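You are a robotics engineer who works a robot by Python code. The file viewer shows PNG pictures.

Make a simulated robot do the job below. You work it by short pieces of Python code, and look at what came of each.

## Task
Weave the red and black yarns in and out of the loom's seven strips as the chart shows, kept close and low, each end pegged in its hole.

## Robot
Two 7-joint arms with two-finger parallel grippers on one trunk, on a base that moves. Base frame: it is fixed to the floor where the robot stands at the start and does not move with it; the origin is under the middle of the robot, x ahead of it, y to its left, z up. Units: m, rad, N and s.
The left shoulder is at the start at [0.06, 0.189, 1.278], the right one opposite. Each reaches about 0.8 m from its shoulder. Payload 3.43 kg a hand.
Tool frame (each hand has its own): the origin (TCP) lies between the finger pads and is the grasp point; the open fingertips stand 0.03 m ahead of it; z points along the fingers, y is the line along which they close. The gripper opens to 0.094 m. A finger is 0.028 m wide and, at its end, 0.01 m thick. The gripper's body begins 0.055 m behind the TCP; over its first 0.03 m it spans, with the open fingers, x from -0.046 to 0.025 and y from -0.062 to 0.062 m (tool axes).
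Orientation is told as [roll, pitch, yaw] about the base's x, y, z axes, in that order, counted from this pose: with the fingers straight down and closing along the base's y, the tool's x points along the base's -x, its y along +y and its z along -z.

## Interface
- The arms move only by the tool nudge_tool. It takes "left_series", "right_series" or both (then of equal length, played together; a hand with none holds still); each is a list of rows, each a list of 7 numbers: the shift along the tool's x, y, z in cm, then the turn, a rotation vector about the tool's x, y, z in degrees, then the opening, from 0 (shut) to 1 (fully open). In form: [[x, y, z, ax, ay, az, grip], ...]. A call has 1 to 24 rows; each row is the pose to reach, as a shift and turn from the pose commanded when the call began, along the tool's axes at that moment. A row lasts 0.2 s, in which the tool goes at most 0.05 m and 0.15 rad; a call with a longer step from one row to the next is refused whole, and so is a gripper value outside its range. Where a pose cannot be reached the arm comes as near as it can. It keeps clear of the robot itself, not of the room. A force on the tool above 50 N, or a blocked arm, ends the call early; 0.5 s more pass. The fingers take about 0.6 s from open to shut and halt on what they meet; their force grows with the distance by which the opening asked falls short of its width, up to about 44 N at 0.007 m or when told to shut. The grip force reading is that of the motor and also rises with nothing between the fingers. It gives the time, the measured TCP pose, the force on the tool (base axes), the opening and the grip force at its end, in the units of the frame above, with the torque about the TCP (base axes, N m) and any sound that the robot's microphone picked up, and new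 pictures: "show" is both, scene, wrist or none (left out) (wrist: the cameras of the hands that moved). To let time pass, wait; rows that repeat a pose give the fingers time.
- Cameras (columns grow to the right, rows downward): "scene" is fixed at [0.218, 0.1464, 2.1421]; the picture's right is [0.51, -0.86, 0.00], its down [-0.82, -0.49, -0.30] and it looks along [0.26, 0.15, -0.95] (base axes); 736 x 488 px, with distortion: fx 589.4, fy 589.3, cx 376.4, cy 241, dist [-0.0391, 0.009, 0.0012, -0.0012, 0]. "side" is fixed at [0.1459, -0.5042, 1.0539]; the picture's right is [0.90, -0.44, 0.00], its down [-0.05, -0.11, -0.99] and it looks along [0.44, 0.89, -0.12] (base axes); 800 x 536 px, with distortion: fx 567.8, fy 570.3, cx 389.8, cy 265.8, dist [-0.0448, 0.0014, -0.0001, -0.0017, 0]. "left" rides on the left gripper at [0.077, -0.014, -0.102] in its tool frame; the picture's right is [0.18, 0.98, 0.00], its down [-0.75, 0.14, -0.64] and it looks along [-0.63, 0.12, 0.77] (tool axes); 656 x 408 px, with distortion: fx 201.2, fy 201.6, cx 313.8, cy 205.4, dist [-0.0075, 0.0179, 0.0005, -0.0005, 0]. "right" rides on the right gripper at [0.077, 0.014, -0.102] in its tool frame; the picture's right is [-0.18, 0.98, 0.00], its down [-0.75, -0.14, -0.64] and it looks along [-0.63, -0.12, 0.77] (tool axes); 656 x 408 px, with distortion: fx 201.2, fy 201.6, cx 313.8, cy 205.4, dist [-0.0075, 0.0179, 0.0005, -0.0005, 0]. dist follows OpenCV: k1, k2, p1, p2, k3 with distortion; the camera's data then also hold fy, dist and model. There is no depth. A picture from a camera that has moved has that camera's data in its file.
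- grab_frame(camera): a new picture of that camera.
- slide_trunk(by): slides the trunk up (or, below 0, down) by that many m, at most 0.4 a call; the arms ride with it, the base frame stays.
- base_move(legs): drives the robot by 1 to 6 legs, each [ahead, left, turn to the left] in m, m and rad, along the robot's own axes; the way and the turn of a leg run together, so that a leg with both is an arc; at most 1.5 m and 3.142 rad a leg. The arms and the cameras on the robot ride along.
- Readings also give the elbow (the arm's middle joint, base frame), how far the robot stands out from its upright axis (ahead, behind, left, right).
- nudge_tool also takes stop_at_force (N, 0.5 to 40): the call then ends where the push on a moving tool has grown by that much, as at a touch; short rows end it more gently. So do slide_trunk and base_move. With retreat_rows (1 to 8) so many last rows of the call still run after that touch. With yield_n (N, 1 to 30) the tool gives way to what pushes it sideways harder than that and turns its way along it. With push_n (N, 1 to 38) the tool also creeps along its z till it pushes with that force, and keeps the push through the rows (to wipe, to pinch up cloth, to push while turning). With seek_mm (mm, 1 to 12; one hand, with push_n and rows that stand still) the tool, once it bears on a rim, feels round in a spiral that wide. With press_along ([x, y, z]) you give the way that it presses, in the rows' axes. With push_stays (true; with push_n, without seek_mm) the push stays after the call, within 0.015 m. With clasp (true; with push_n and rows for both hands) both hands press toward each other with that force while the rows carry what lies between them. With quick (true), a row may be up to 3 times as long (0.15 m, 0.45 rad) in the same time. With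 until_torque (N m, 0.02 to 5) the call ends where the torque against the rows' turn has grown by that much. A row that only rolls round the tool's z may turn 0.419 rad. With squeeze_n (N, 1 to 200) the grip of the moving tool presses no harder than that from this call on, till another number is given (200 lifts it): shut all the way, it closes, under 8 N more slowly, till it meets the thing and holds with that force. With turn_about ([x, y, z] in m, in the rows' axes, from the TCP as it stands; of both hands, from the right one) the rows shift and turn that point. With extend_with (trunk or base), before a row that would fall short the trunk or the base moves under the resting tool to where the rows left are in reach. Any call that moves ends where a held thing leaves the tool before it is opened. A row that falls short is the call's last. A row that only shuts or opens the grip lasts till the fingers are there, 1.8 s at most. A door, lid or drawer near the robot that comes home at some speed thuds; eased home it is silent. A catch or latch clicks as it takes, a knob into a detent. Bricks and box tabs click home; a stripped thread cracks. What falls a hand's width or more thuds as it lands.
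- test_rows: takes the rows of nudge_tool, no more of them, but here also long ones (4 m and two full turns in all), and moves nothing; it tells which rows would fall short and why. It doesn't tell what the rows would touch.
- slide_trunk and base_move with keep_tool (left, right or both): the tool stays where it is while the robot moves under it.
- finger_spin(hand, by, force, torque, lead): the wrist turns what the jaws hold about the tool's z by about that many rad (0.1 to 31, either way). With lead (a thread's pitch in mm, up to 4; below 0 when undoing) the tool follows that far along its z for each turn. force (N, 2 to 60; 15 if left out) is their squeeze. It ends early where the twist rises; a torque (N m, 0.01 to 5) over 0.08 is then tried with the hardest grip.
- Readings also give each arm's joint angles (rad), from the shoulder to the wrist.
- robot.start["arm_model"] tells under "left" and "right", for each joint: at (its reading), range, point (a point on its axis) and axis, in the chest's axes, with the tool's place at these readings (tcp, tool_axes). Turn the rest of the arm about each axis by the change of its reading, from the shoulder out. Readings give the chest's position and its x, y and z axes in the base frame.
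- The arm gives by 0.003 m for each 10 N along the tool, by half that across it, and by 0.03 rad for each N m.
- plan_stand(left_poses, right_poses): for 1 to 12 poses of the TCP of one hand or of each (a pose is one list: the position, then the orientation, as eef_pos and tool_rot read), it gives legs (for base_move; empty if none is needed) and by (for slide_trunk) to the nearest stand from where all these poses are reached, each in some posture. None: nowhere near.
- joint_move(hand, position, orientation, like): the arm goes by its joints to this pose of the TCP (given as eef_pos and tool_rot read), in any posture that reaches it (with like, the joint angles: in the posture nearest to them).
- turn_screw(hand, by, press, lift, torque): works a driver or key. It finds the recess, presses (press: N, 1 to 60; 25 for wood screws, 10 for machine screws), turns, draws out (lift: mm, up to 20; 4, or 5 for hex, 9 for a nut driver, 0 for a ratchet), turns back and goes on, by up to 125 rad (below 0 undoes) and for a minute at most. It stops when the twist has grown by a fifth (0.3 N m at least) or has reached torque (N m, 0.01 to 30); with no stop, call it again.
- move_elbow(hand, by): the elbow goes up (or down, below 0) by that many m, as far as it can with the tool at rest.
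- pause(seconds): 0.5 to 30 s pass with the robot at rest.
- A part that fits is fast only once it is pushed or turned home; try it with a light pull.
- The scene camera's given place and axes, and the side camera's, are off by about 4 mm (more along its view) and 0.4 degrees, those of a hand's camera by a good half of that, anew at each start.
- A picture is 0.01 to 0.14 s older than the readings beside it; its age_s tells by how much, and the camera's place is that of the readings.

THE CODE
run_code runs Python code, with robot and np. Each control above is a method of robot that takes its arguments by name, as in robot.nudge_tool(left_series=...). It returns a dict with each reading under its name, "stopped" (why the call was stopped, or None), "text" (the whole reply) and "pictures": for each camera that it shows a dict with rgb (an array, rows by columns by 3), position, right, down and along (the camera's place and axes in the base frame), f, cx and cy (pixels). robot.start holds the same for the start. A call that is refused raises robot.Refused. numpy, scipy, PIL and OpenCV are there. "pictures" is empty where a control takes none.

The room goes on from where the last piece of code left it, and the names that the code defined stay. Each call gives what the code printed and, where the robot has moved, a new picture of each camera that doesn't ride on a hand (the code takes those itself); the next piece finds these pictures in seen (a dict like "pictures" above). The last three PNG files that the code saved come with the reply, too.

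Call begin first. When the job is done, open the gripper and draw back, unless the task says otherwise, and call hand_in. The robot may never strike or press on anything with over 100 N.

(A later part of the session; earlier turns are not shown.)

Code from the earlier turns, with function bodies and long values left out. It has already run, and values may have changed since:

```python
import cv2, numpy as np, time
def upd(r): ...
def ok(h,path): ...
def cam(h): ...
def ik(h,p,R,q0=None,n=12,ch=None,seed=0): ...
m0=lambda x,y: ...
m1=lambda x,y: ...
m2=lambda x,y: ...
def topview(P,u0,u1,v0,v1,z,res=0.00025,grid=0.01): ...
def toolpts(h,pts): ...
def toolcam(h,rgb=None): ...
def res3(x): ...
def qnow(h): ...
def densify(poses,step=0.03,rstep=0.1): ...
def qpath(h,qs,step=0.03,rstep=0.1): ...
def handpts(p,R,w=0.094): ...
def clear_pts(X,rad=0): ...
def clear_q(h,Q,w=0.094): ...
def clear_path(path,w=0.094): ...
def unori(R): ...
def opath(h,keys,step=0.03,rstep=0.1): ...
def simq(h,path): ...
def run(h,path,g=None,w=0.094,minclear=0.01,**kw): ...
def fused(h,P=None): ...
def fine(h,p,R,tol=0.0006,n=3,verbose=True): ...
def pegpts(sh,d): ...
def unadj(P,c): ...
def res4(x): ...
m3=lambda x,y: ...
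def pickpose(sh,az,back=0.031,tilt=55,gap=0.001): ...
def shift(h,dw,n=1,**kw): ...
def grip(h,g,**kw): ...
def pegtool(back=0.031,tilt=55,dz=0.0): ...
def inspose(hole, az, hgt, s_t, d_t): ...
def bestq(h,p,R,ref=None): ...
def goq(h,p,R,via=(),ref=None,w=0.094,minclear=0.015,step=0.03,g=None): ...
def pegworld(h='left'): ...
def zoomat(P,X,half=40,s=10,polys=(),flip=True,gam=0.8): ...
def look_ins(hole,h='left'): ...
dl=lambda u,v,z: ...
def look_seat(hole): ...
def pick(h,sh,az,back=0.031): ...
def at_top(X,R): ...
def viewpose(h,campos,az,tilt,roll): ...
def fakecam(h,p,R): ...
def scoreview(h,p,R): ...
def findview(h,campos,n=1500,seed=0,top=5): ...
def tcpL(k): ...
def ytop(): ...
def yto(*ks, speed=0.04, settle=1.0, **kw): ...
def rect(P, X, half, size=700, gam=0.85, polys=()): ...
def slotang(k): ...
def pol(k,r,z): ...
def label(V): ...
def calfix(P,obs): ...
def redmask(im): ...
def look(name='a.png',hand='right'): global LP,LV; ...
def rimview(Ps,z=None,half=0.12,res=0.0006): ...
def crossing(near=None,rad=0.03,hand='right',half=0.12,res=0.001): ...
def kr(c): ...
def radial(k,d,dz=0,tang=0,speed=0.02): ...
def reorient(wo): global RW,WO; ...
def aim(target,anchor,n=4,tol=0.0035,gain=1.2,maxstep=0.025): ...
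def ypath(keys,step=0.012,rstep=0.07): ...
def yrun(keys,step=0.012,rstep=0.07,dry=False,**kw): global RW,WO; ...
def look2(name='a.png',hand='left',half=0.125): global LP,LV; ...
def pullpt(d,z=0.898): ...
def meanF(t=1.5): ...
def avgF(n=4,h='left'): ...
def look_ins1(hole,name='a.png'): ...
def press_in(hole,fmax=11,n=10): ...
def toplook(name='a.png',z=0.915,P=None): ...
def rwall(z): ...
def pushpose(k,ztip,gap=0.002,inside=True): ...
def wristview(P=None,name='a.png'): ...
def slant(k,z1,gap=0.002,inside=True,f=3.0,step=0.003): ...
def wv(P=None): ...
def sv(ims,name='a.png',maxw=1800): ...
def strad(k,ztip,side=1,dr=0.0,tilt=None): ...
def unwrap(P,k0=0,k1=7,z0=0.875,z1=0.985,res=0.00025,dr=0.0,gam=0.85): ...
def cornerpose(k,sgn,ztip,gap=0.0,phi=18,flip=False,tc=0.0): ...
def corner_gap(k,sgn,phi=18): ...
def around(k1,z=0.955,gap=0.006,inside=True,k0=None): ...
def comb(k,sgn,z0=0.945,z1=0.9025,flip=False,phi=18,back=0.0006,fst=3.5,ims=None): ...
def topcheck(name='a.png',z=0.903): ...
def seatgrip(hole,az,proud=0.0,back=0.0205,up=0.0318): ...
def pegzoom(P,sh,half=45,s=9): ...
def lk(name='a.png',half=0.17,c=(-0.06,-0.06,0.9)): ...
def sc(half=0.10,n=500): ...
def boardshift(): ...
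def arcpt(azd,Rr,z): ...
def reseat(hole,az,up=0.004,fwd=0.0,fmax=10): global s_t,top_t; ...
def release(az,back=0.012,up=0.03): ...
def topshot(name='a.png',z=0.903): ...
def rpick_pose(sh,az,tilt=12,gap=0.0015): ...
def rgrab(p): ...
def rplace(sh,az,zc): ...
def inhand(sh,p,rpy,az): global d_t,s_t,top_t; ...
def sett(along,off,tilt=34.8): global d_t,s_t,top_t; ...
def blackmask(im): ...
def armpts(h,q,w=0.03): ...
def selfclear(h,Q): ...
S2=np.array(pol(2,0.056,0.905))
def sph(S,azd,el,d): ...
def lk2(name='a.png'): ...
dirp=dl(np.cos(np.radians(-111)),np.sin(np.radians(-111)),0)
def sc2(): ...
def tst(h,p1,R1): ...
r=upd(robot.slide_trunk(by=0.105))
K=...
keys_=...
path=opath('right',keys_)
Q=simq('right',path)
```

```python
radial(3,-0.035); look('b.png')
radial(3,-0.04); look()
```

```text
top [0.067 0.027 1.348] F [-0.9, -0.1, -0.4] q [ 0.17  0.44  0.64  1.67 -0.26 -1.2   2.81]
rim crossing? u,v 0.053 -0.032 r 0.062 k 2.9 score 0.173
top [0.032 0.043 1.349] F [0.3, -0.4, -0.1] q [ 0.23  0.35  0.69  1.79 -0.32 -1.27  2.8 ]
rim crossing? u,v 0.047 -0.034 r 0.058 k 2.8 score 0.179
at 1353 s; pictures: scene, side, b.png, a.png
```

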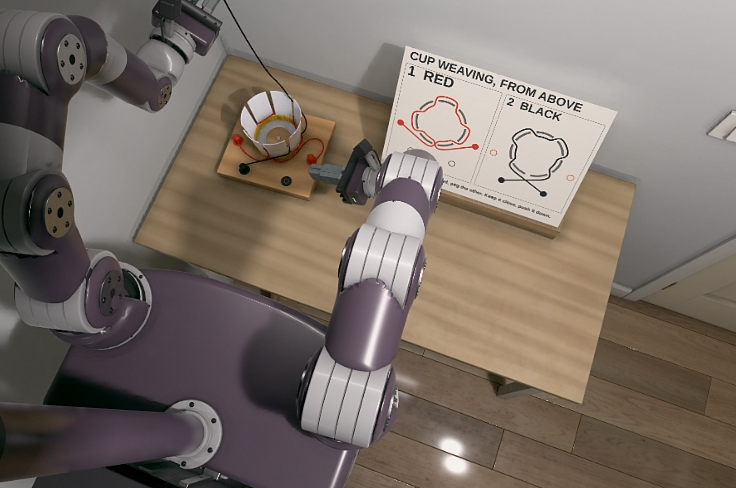

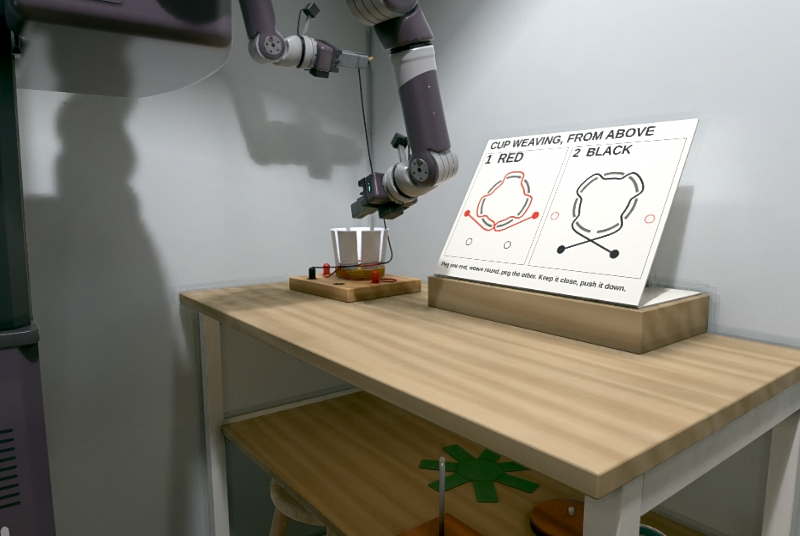

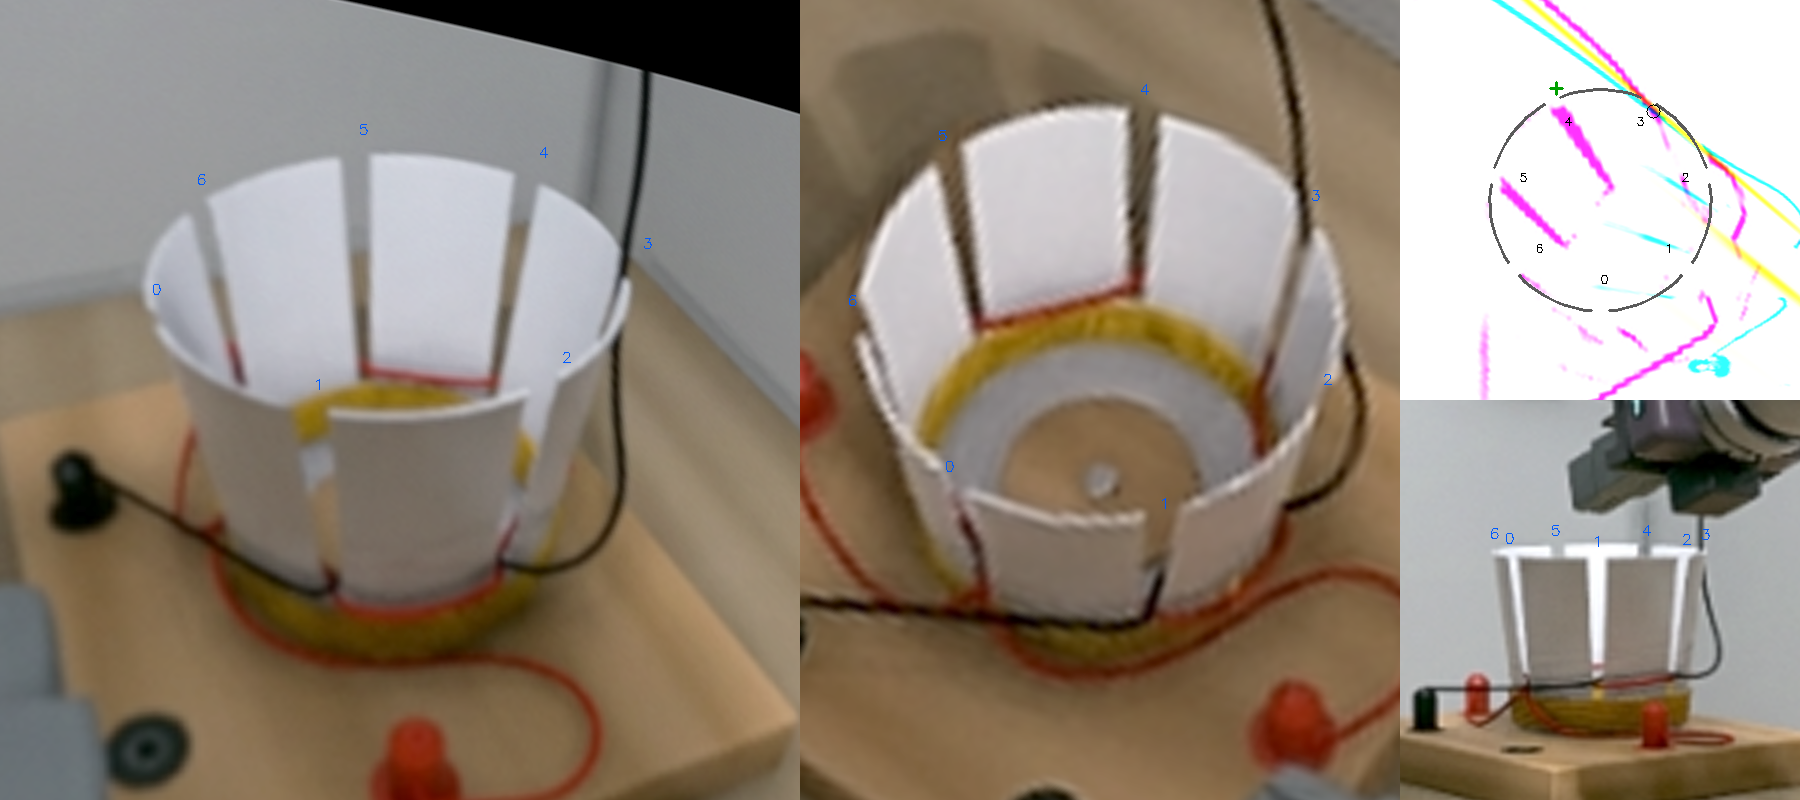

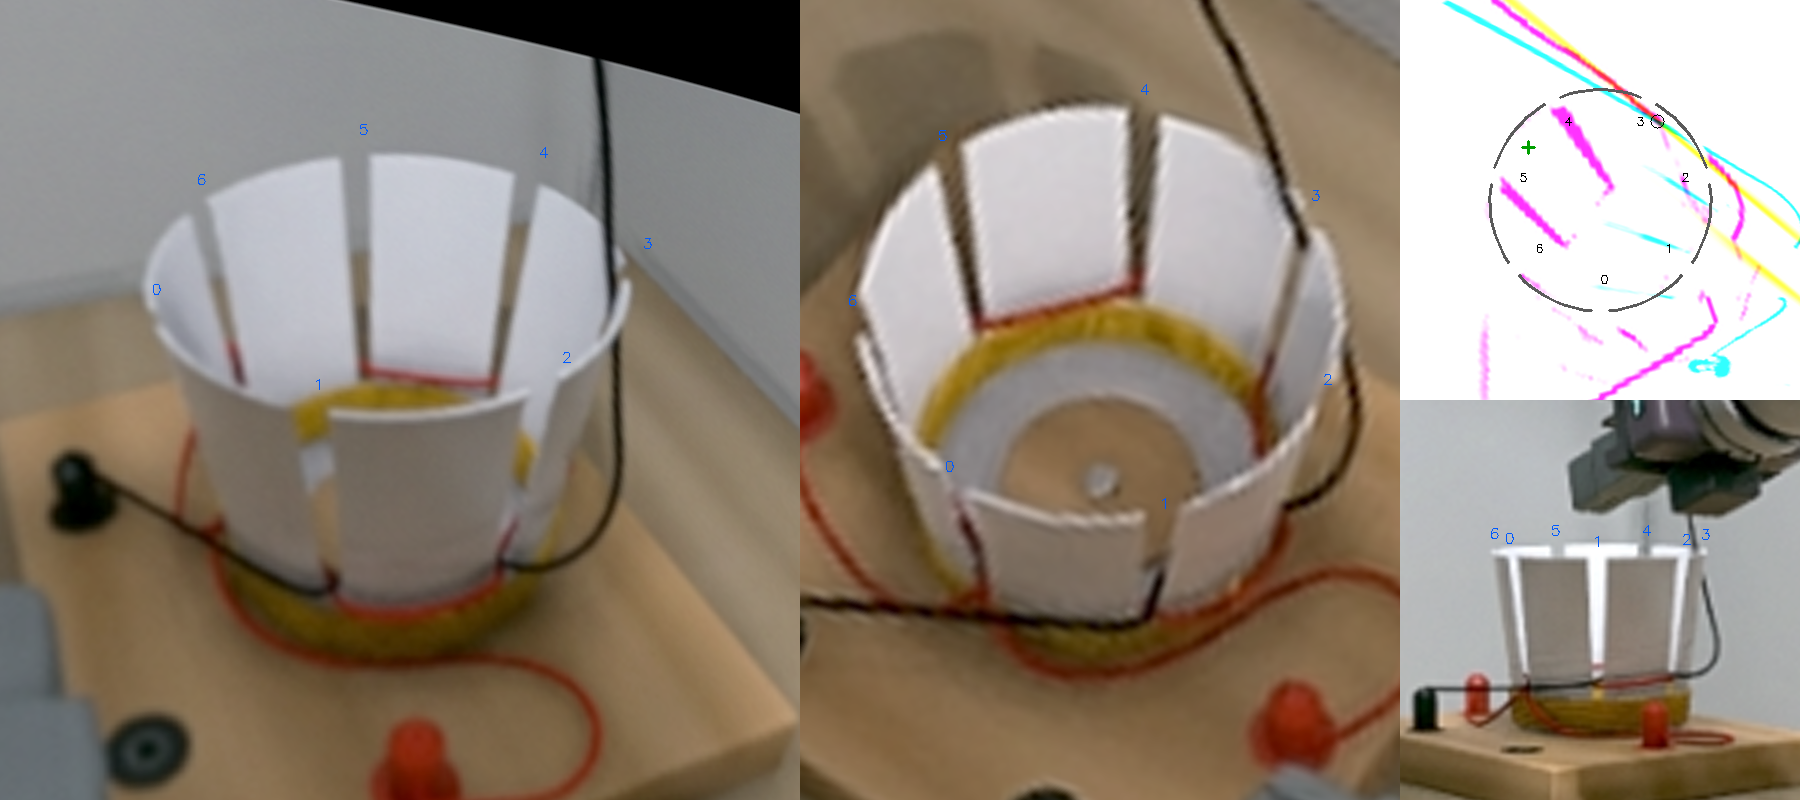

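```python
K=[(0.05,0.09,1.335,2,89,-155),(0.055,0.14,1.315,15,88,-155)]
yrun(K,step=0.008,stop_at_force=2.5); upd(robot.pause(seconds=1)); look('b.png')
yto((0.055,0.16,1.285),speed=0.025,settle=1.5); look()
```

```text
14 14 {'wallL': 0.038, 'wallB': 0.135, 'table': 0.419, 'cup': 0.282, 'board': 0.392, 'chart': 0.359}
[[ 0.24  0.53  0.4   1.96 -0.3  -1.33  2.78]
 [ 0.25  0.58  0.4   1.88 -0.15 -1.28  2.75]
 [ 0.25  0.64  0.4   1.82  0.06 -1.26  2.69]
 [ 0.25  0.65  0.4   1.81  0.08 -1.25  2.68]]
left t 1357.3 pos [0.6649 0.8206 1.3274] rot [-1.483  1.136  2.155] F [0.4, -0.4, 0.7] w 0.0142 gf 44.3 q [0.25, 0.501, 0.667, 1.635, 0.079, -1.197, 2.681] stop None
rim crossing? u,v 0.051 -0.015 r 0.053 k 3.18 score 0.079
top [0.054 0.16  1.286] F [-0.2, 0.1, 0.0] q [ 0.3   0.59  0.69  1.57  0.03 -1.24  2.69]
rim crossing? u,v 0.052 0.018 r 0.055 k 3.87 score 0.148
at 1362 s; pictures: scene, side, b.png, a.png
```

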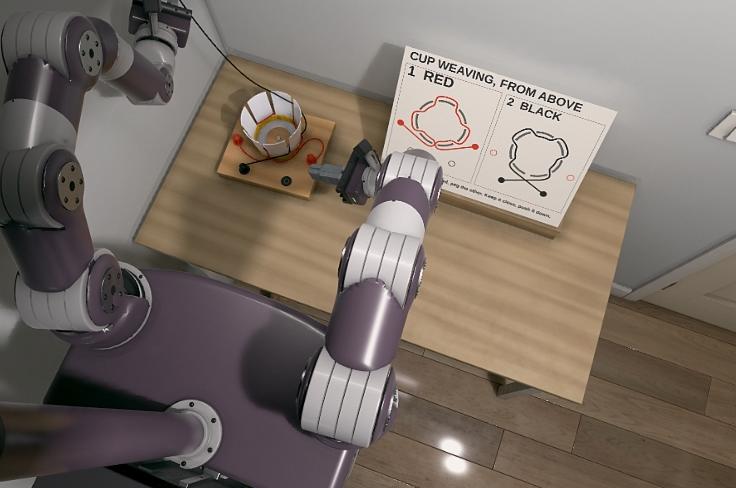

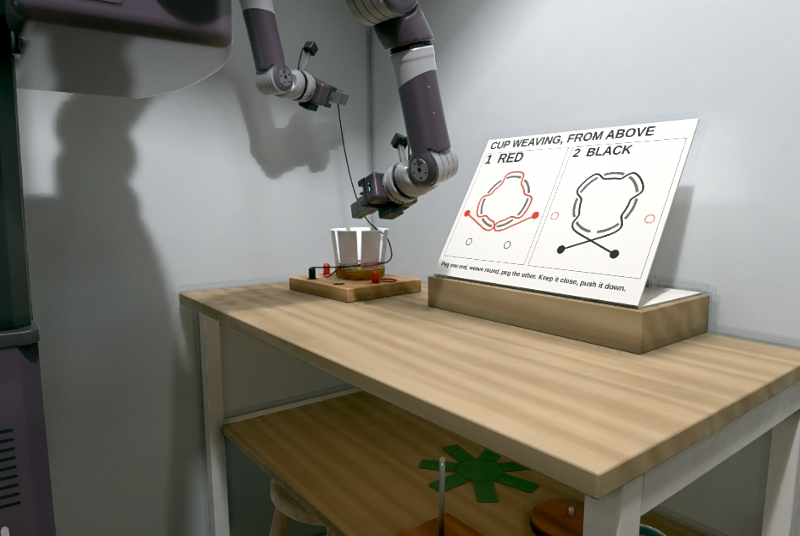

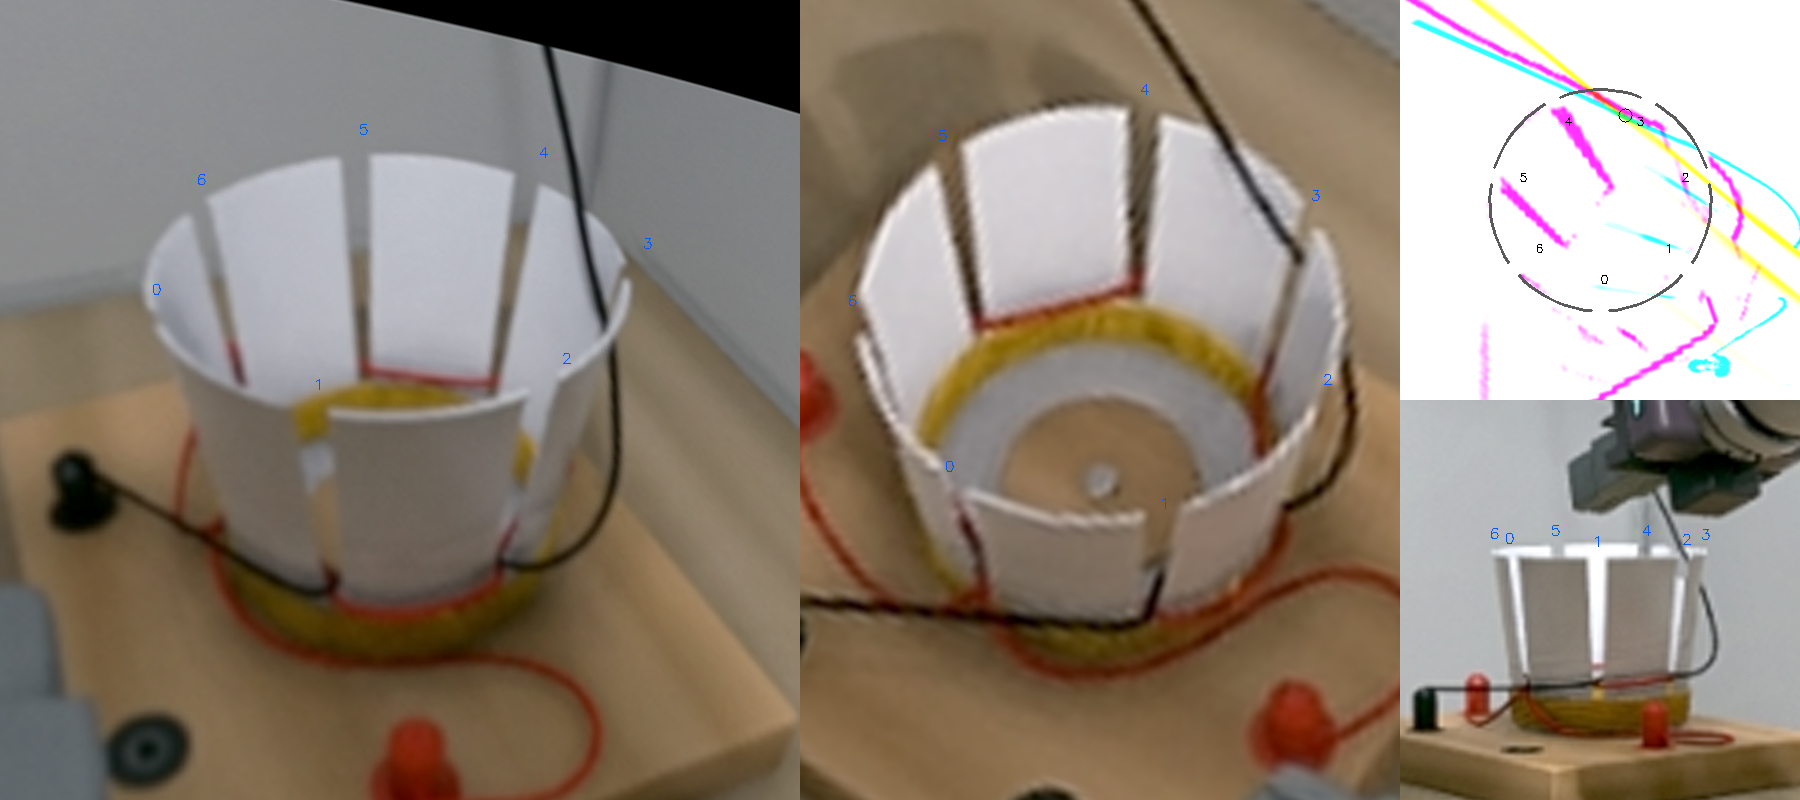

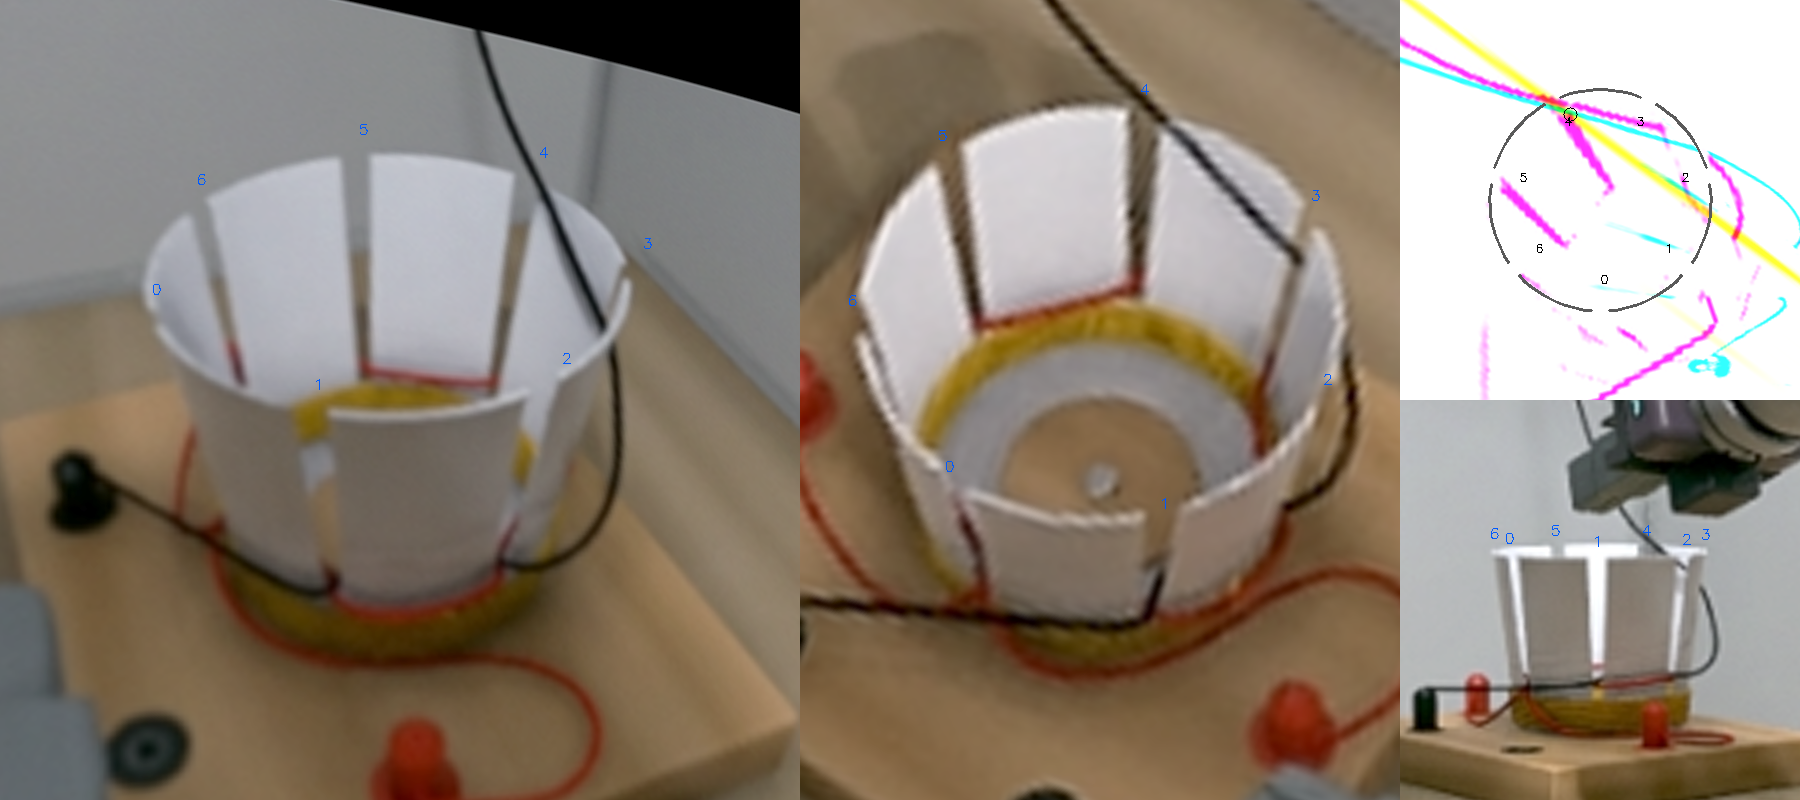

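```python
yto((0.02,0.11,1.295),(-0.005,0.075,1.275),speed=0.025,settle=1.5); look('b.png')
yto((-0.01,0.06,1.25),speed=0.025,settle=1.5); look()
```

```text
top [-0.004  0.073  1.275] F [-0.2, -0.6, -0.2] q [ 0.06  0.47  0.82  1.76  0.27 -1.45  2.69]
rim crossing? u,v 0.029 0.054 r 0.061 k 4.7 score 0.198
top [-0.011  0.061  1.249] F [0.9, 0.5, 0.8] q [ 0.02  0.53  0.85  1.72  0.31 -1.5   2.69]
rim crossing? u,v 0.001 0.05 r 0.05 k 5.22 score 0.476
at 1372 s; pictures: scene, side, b.png, a.png
```

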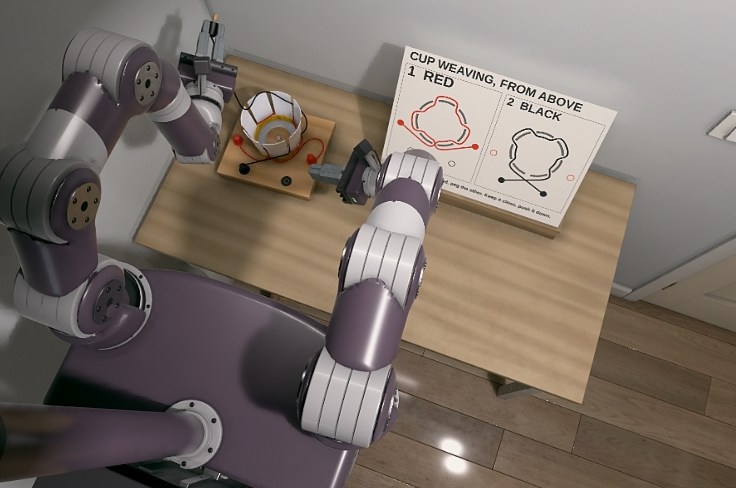

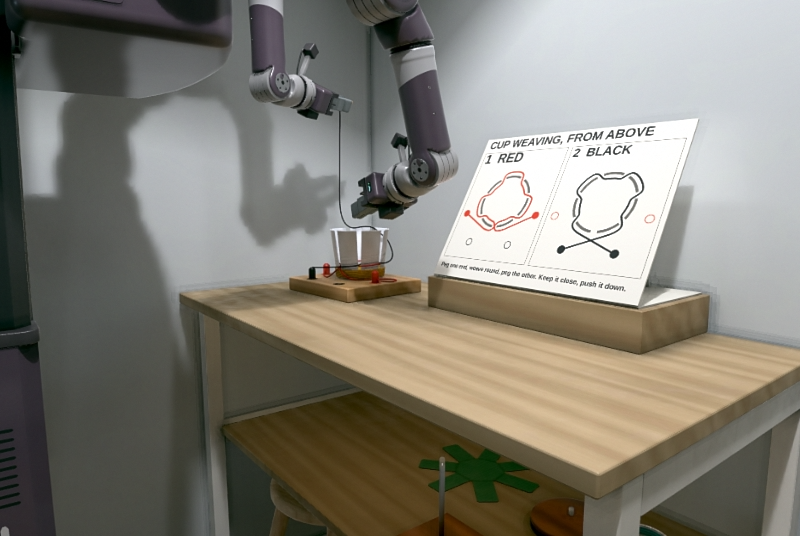

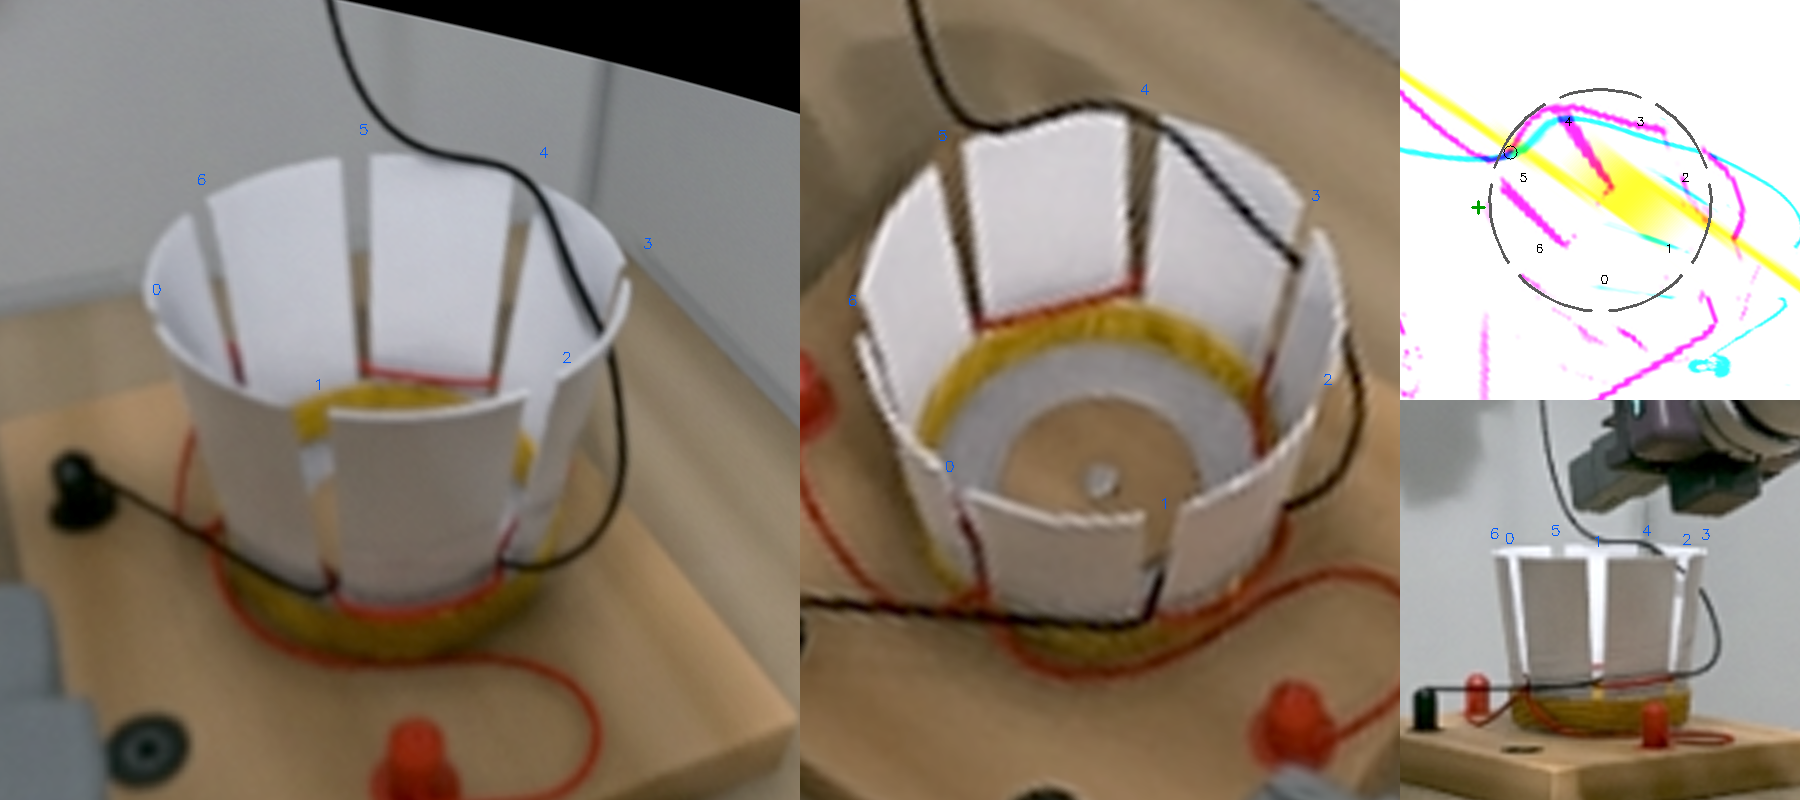

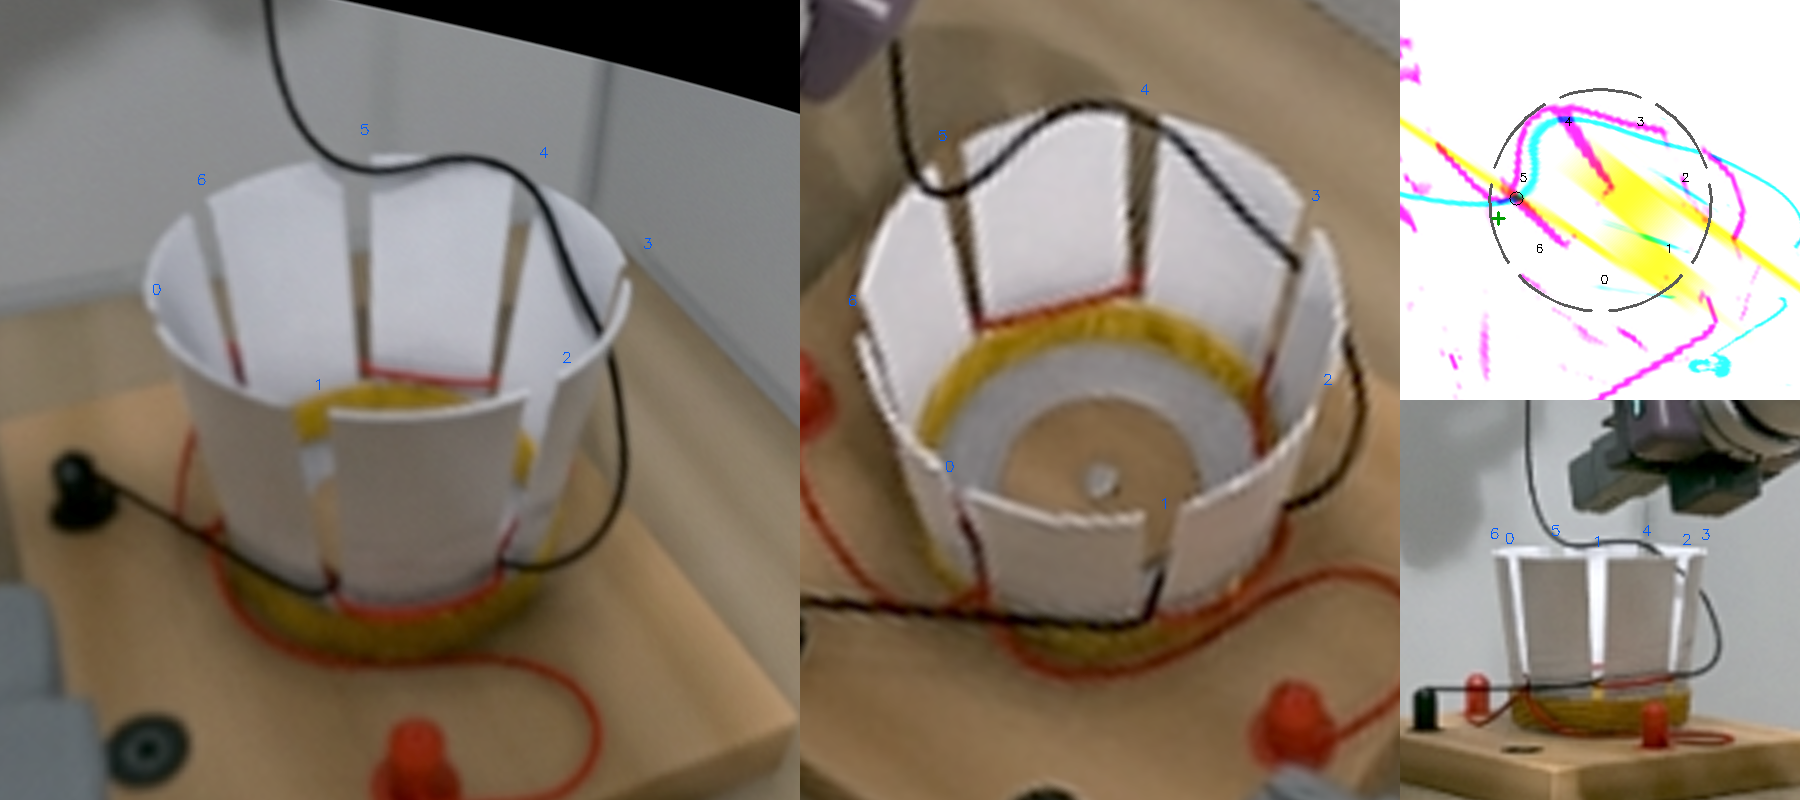

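```python
yto((-0.03,0.05,1.30),(-0.07,0.03,1.305),(-0.09,0.02,1.30),speed=0.025,settle=1.5,stop_at_force=2.5); look('b.png')
yto((-0.07,0.025,1.27),speed=0.025,settle=1.5); look()
```

```text
top [-0.091  0.021  1.301] F [0.2, 0.2, -0.1] q [-0.19  0.26  0.92  2.03  0.52 -1.6   2.75]
rim crossing? u,v 0.006 -0.004 r 0.007 k 2.9 score 0.095
top [-0.07   0.027  1.268] F [0.7, 0.2, 0.2] q [-0.15  0.4   0.95  1.89  0.48 -1.62  2.75]
rim crossing? u,v -0.032 0.012 r 0.034 k 6.6 score 0.201
at 1385 s; pictures: scene, side, b.png, a.png
```

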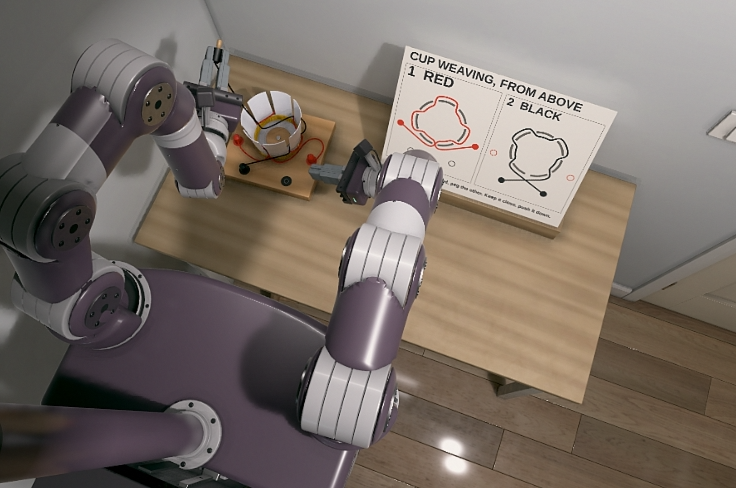

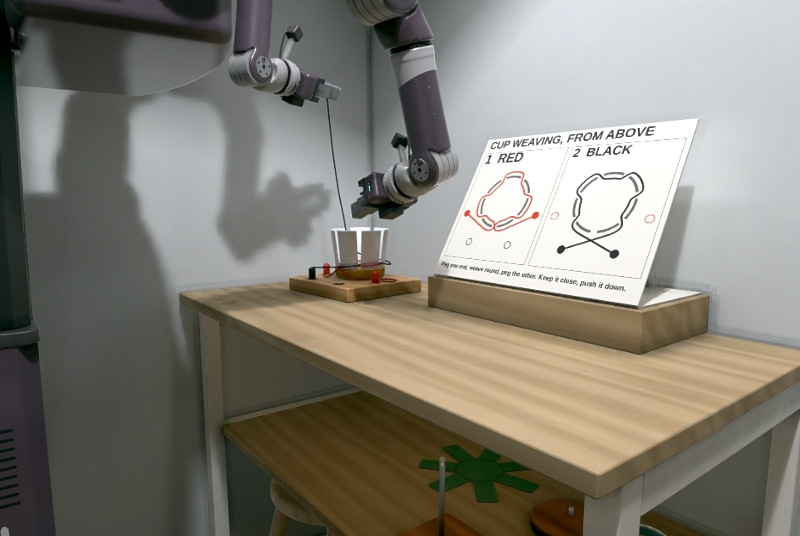

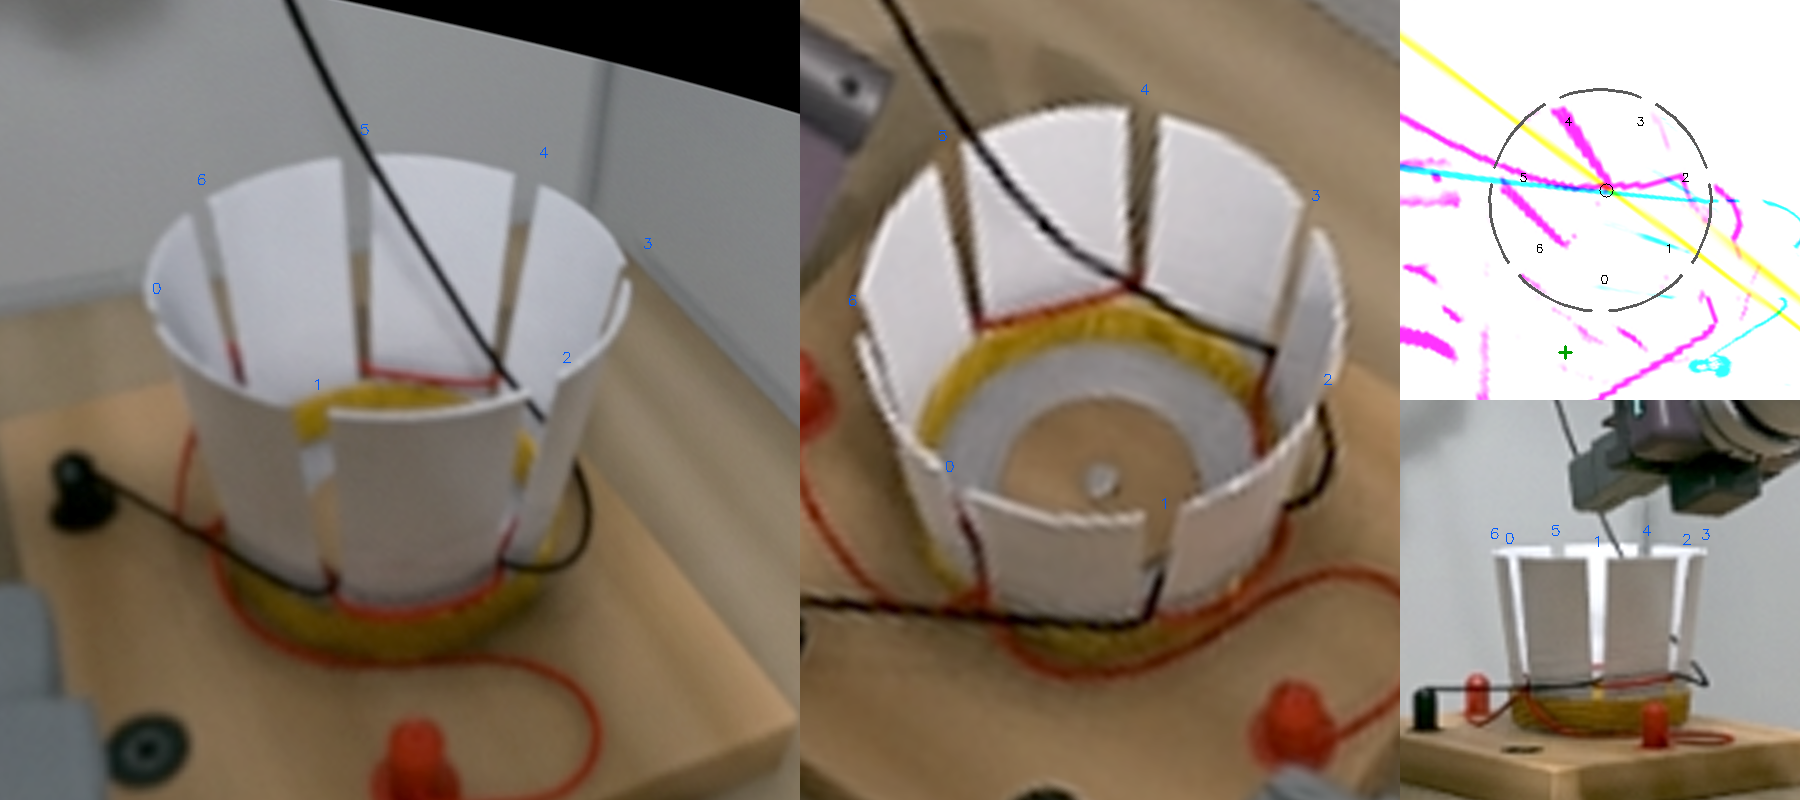

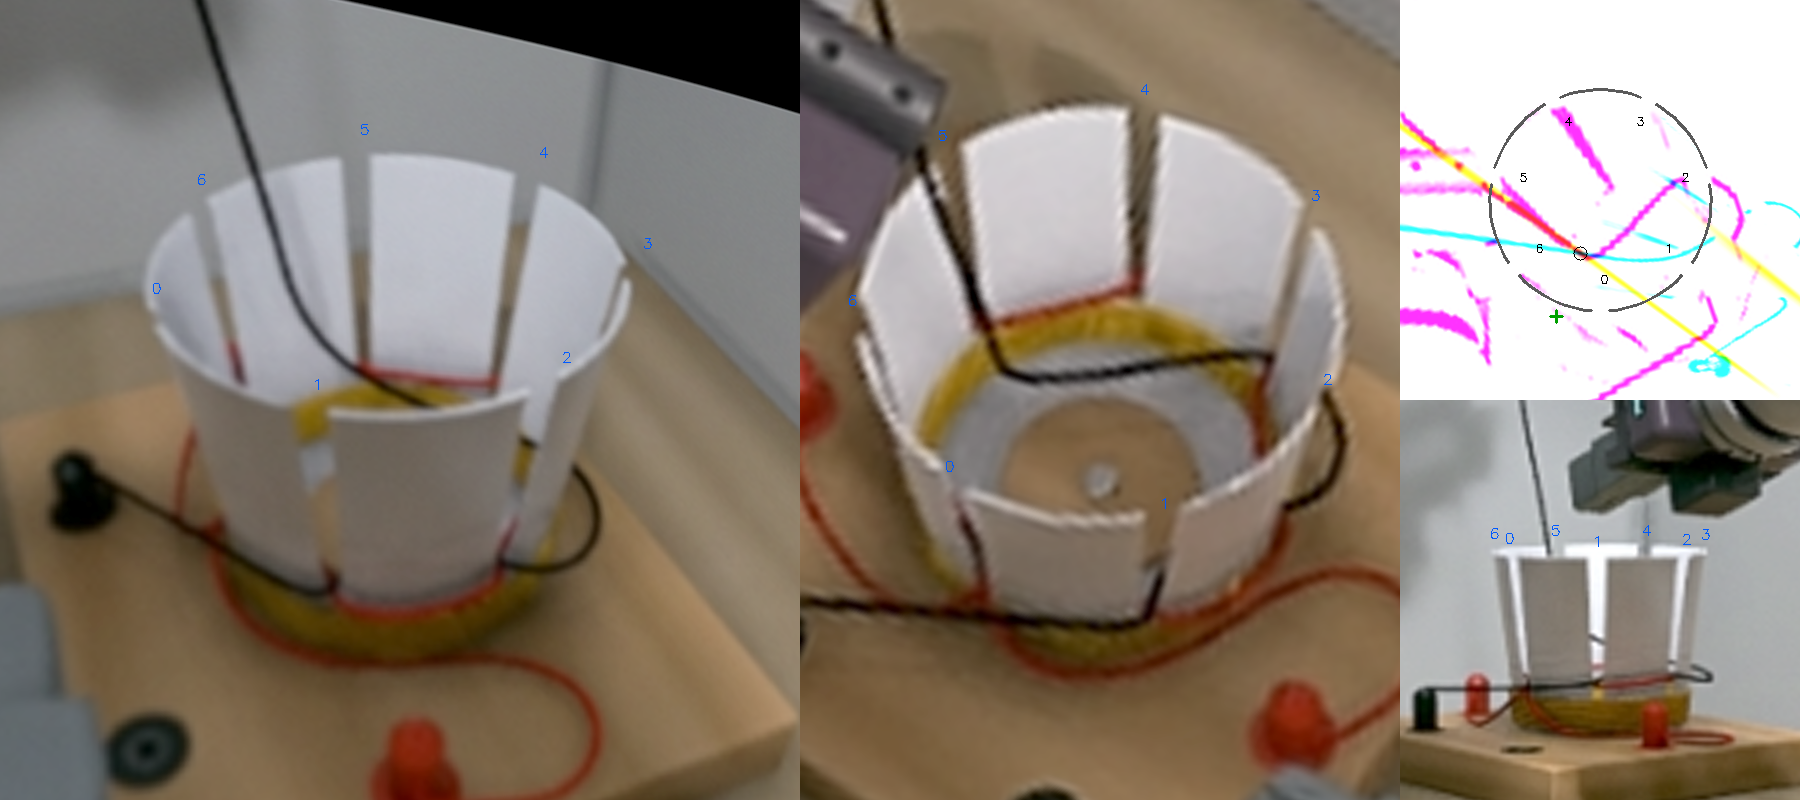

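```python
K=[(-0.11,0.02,1.285,20,80,-155),(-0.16,0.01,1.283,25,68,-155)]
path=ypath(K,0.008); Q=simq('left',path); print(len(path),len(Q),clear_q('left',Q,0.015),selfclear('left',Q)); print(np.round(Q[::4]+Q[-1:],2))
if len(Q)==len(path) and ok('left',path[:24]):
    yrun(K,step=0.008,stop_at_force=2.5); upd(robot.pause(seconds=1)); look()
```

```text
13 13 {'wallL': 0.162, 'wallB': 0.258, 'table': 0.377, 'cup': 0.25, 'board': 0.35, 'chart': 0.333} 0.162
[[-0.16  0.74  0.4   2.26  0.51 -1.74  2.83]
 [-0.25  0.6   0.4   2.37  0.65 -1.6   2.85]
 [-0.35  0.48  0.4   2.45  0.77 -1.43  2.84]
 [-0.42  0.38  0.4   2.5   0.88 -1.27  2.82]
 [-0.42  0.38  0.4   2.5   0.88 -1.27  2.82]]
13 13 {'wallL': 0.162, 'wallB': 0.258, 'table': 0.377, 'cup': 0.25, 'board': 0.35, 'chart': 0.333}
[[-0.16  0.74  0.4   2.26  0.51 -1.74  2.83]
 [-0.3   0.54  0.4   2.41  0.71 -1.52  2.85]
 [-0.42  0.38  0.4   2.5   0.88 -1.27  2.82]
 [-0.42  0.38  0.4   2.5   0.88 -1.27  2.82]]
left t 1388.8 pos [0.4946 0.641  1.3015] rot [-0.824  0.998  2.922] F [-0.1, -0.6, 0.0] w 0.0142 gf 43.8 q [-0.442, 0.086, 0.794, 2.251, 0.953, -1.189, 2.69] stop None
rim crossing? u,v -0.002 -0.013 r 0.013 k 1.6 score 0.054
at 1390 s; pictures: scene, side, a.png
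```

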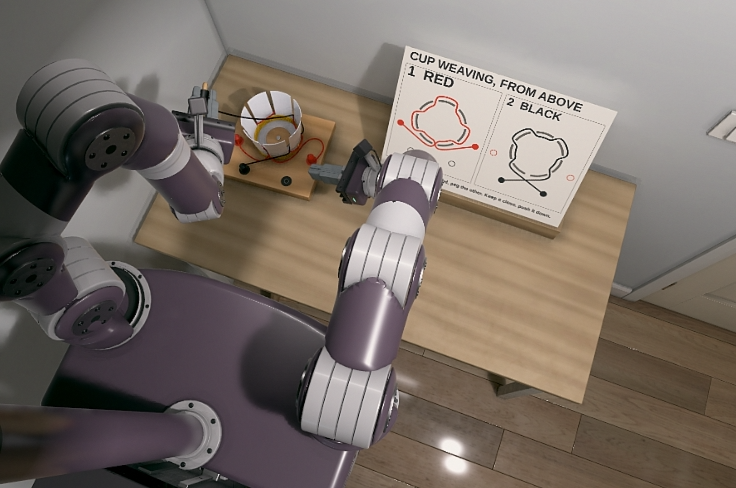

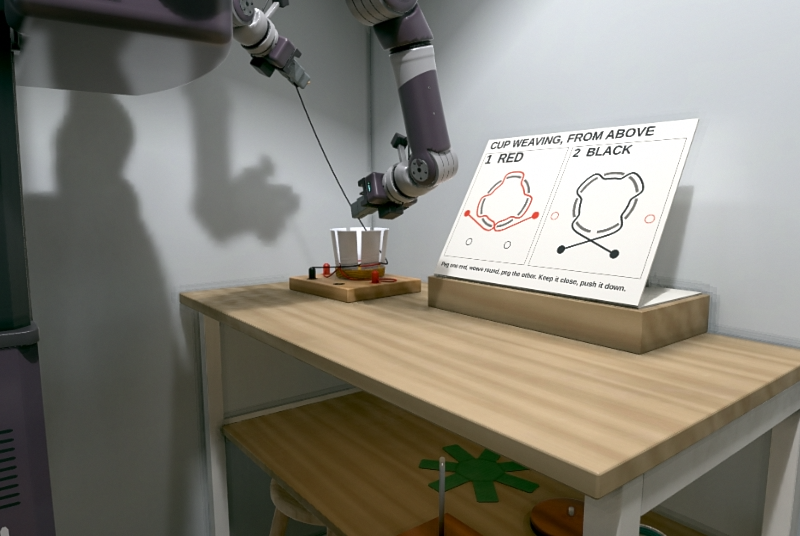

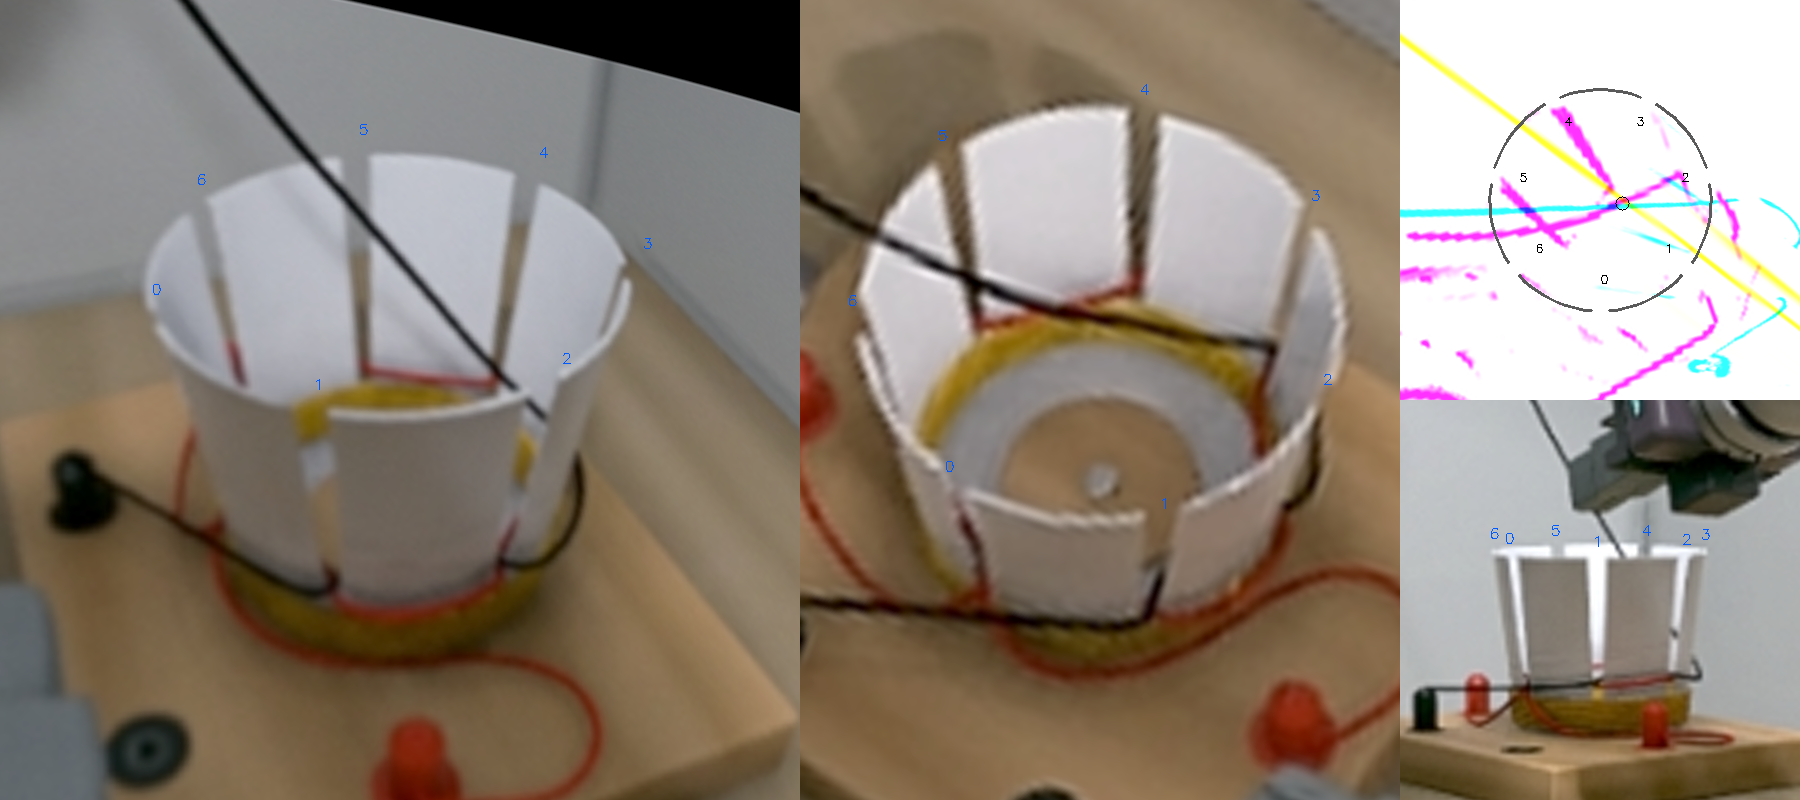

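```python
yto((-0.171,0.01,1.283),speed=0.015,settle=0.5,stop_at_force=2.5)
K=[(-0.12,0.02,1.29,20,78,-155),(-0.04,0.04,1.305,15,88,-155),(0.03,0.05,1.312,10,88,-155)]
yrun(K,step=0.008,stop_at_force=2.5); upd(robot.pause(seconds=1)); look()
```

```text
top [-0.172  0.009  1.283] F [0.2, -0.2, 0.0] q [-0.46  0.06  0.8   2.28  0.96 -1.18  2.71]
27 27 {'wallL': 0.122, 'wallB': 0.156, 'table': 0.407, 'cup': 0.274, 'board': 0.381, 'chart': 0.321}
[[-0.42  0.4   0.4   2.52  0.87 -1.33  2.85]
 [-0.27  0.52  0.4   2.43  0.67 -1.53  2.84]
 [-0.14  0.58  0.4   2.3   0.5  -1.58  2.77]
 [-0.03  0.62  0.4   2.15  0.35 -1.56  2.71]
 [ 0.04  0.63  0.4   1.99  0.22 -1.41  2.68]
 [ 0.05  0.63  0.4   1.95  0.19 -1.38  2.68]]
left t 1401.1 pos [0.6614 0.7264 1.3238] rot [-1.49   1.131  2.069] F [-0.8, -0.1, -0.2] w 0.0142 gf 43.9 q [0.042, 0.405, 0.785, 1.702, 0.206, -1.292, 2.653] stop None
rim crossing? u,v 0.032 0.031 r 0.045 k 4.35 score 0.172
at 1402 s; pictures: scene, side, a.png
```

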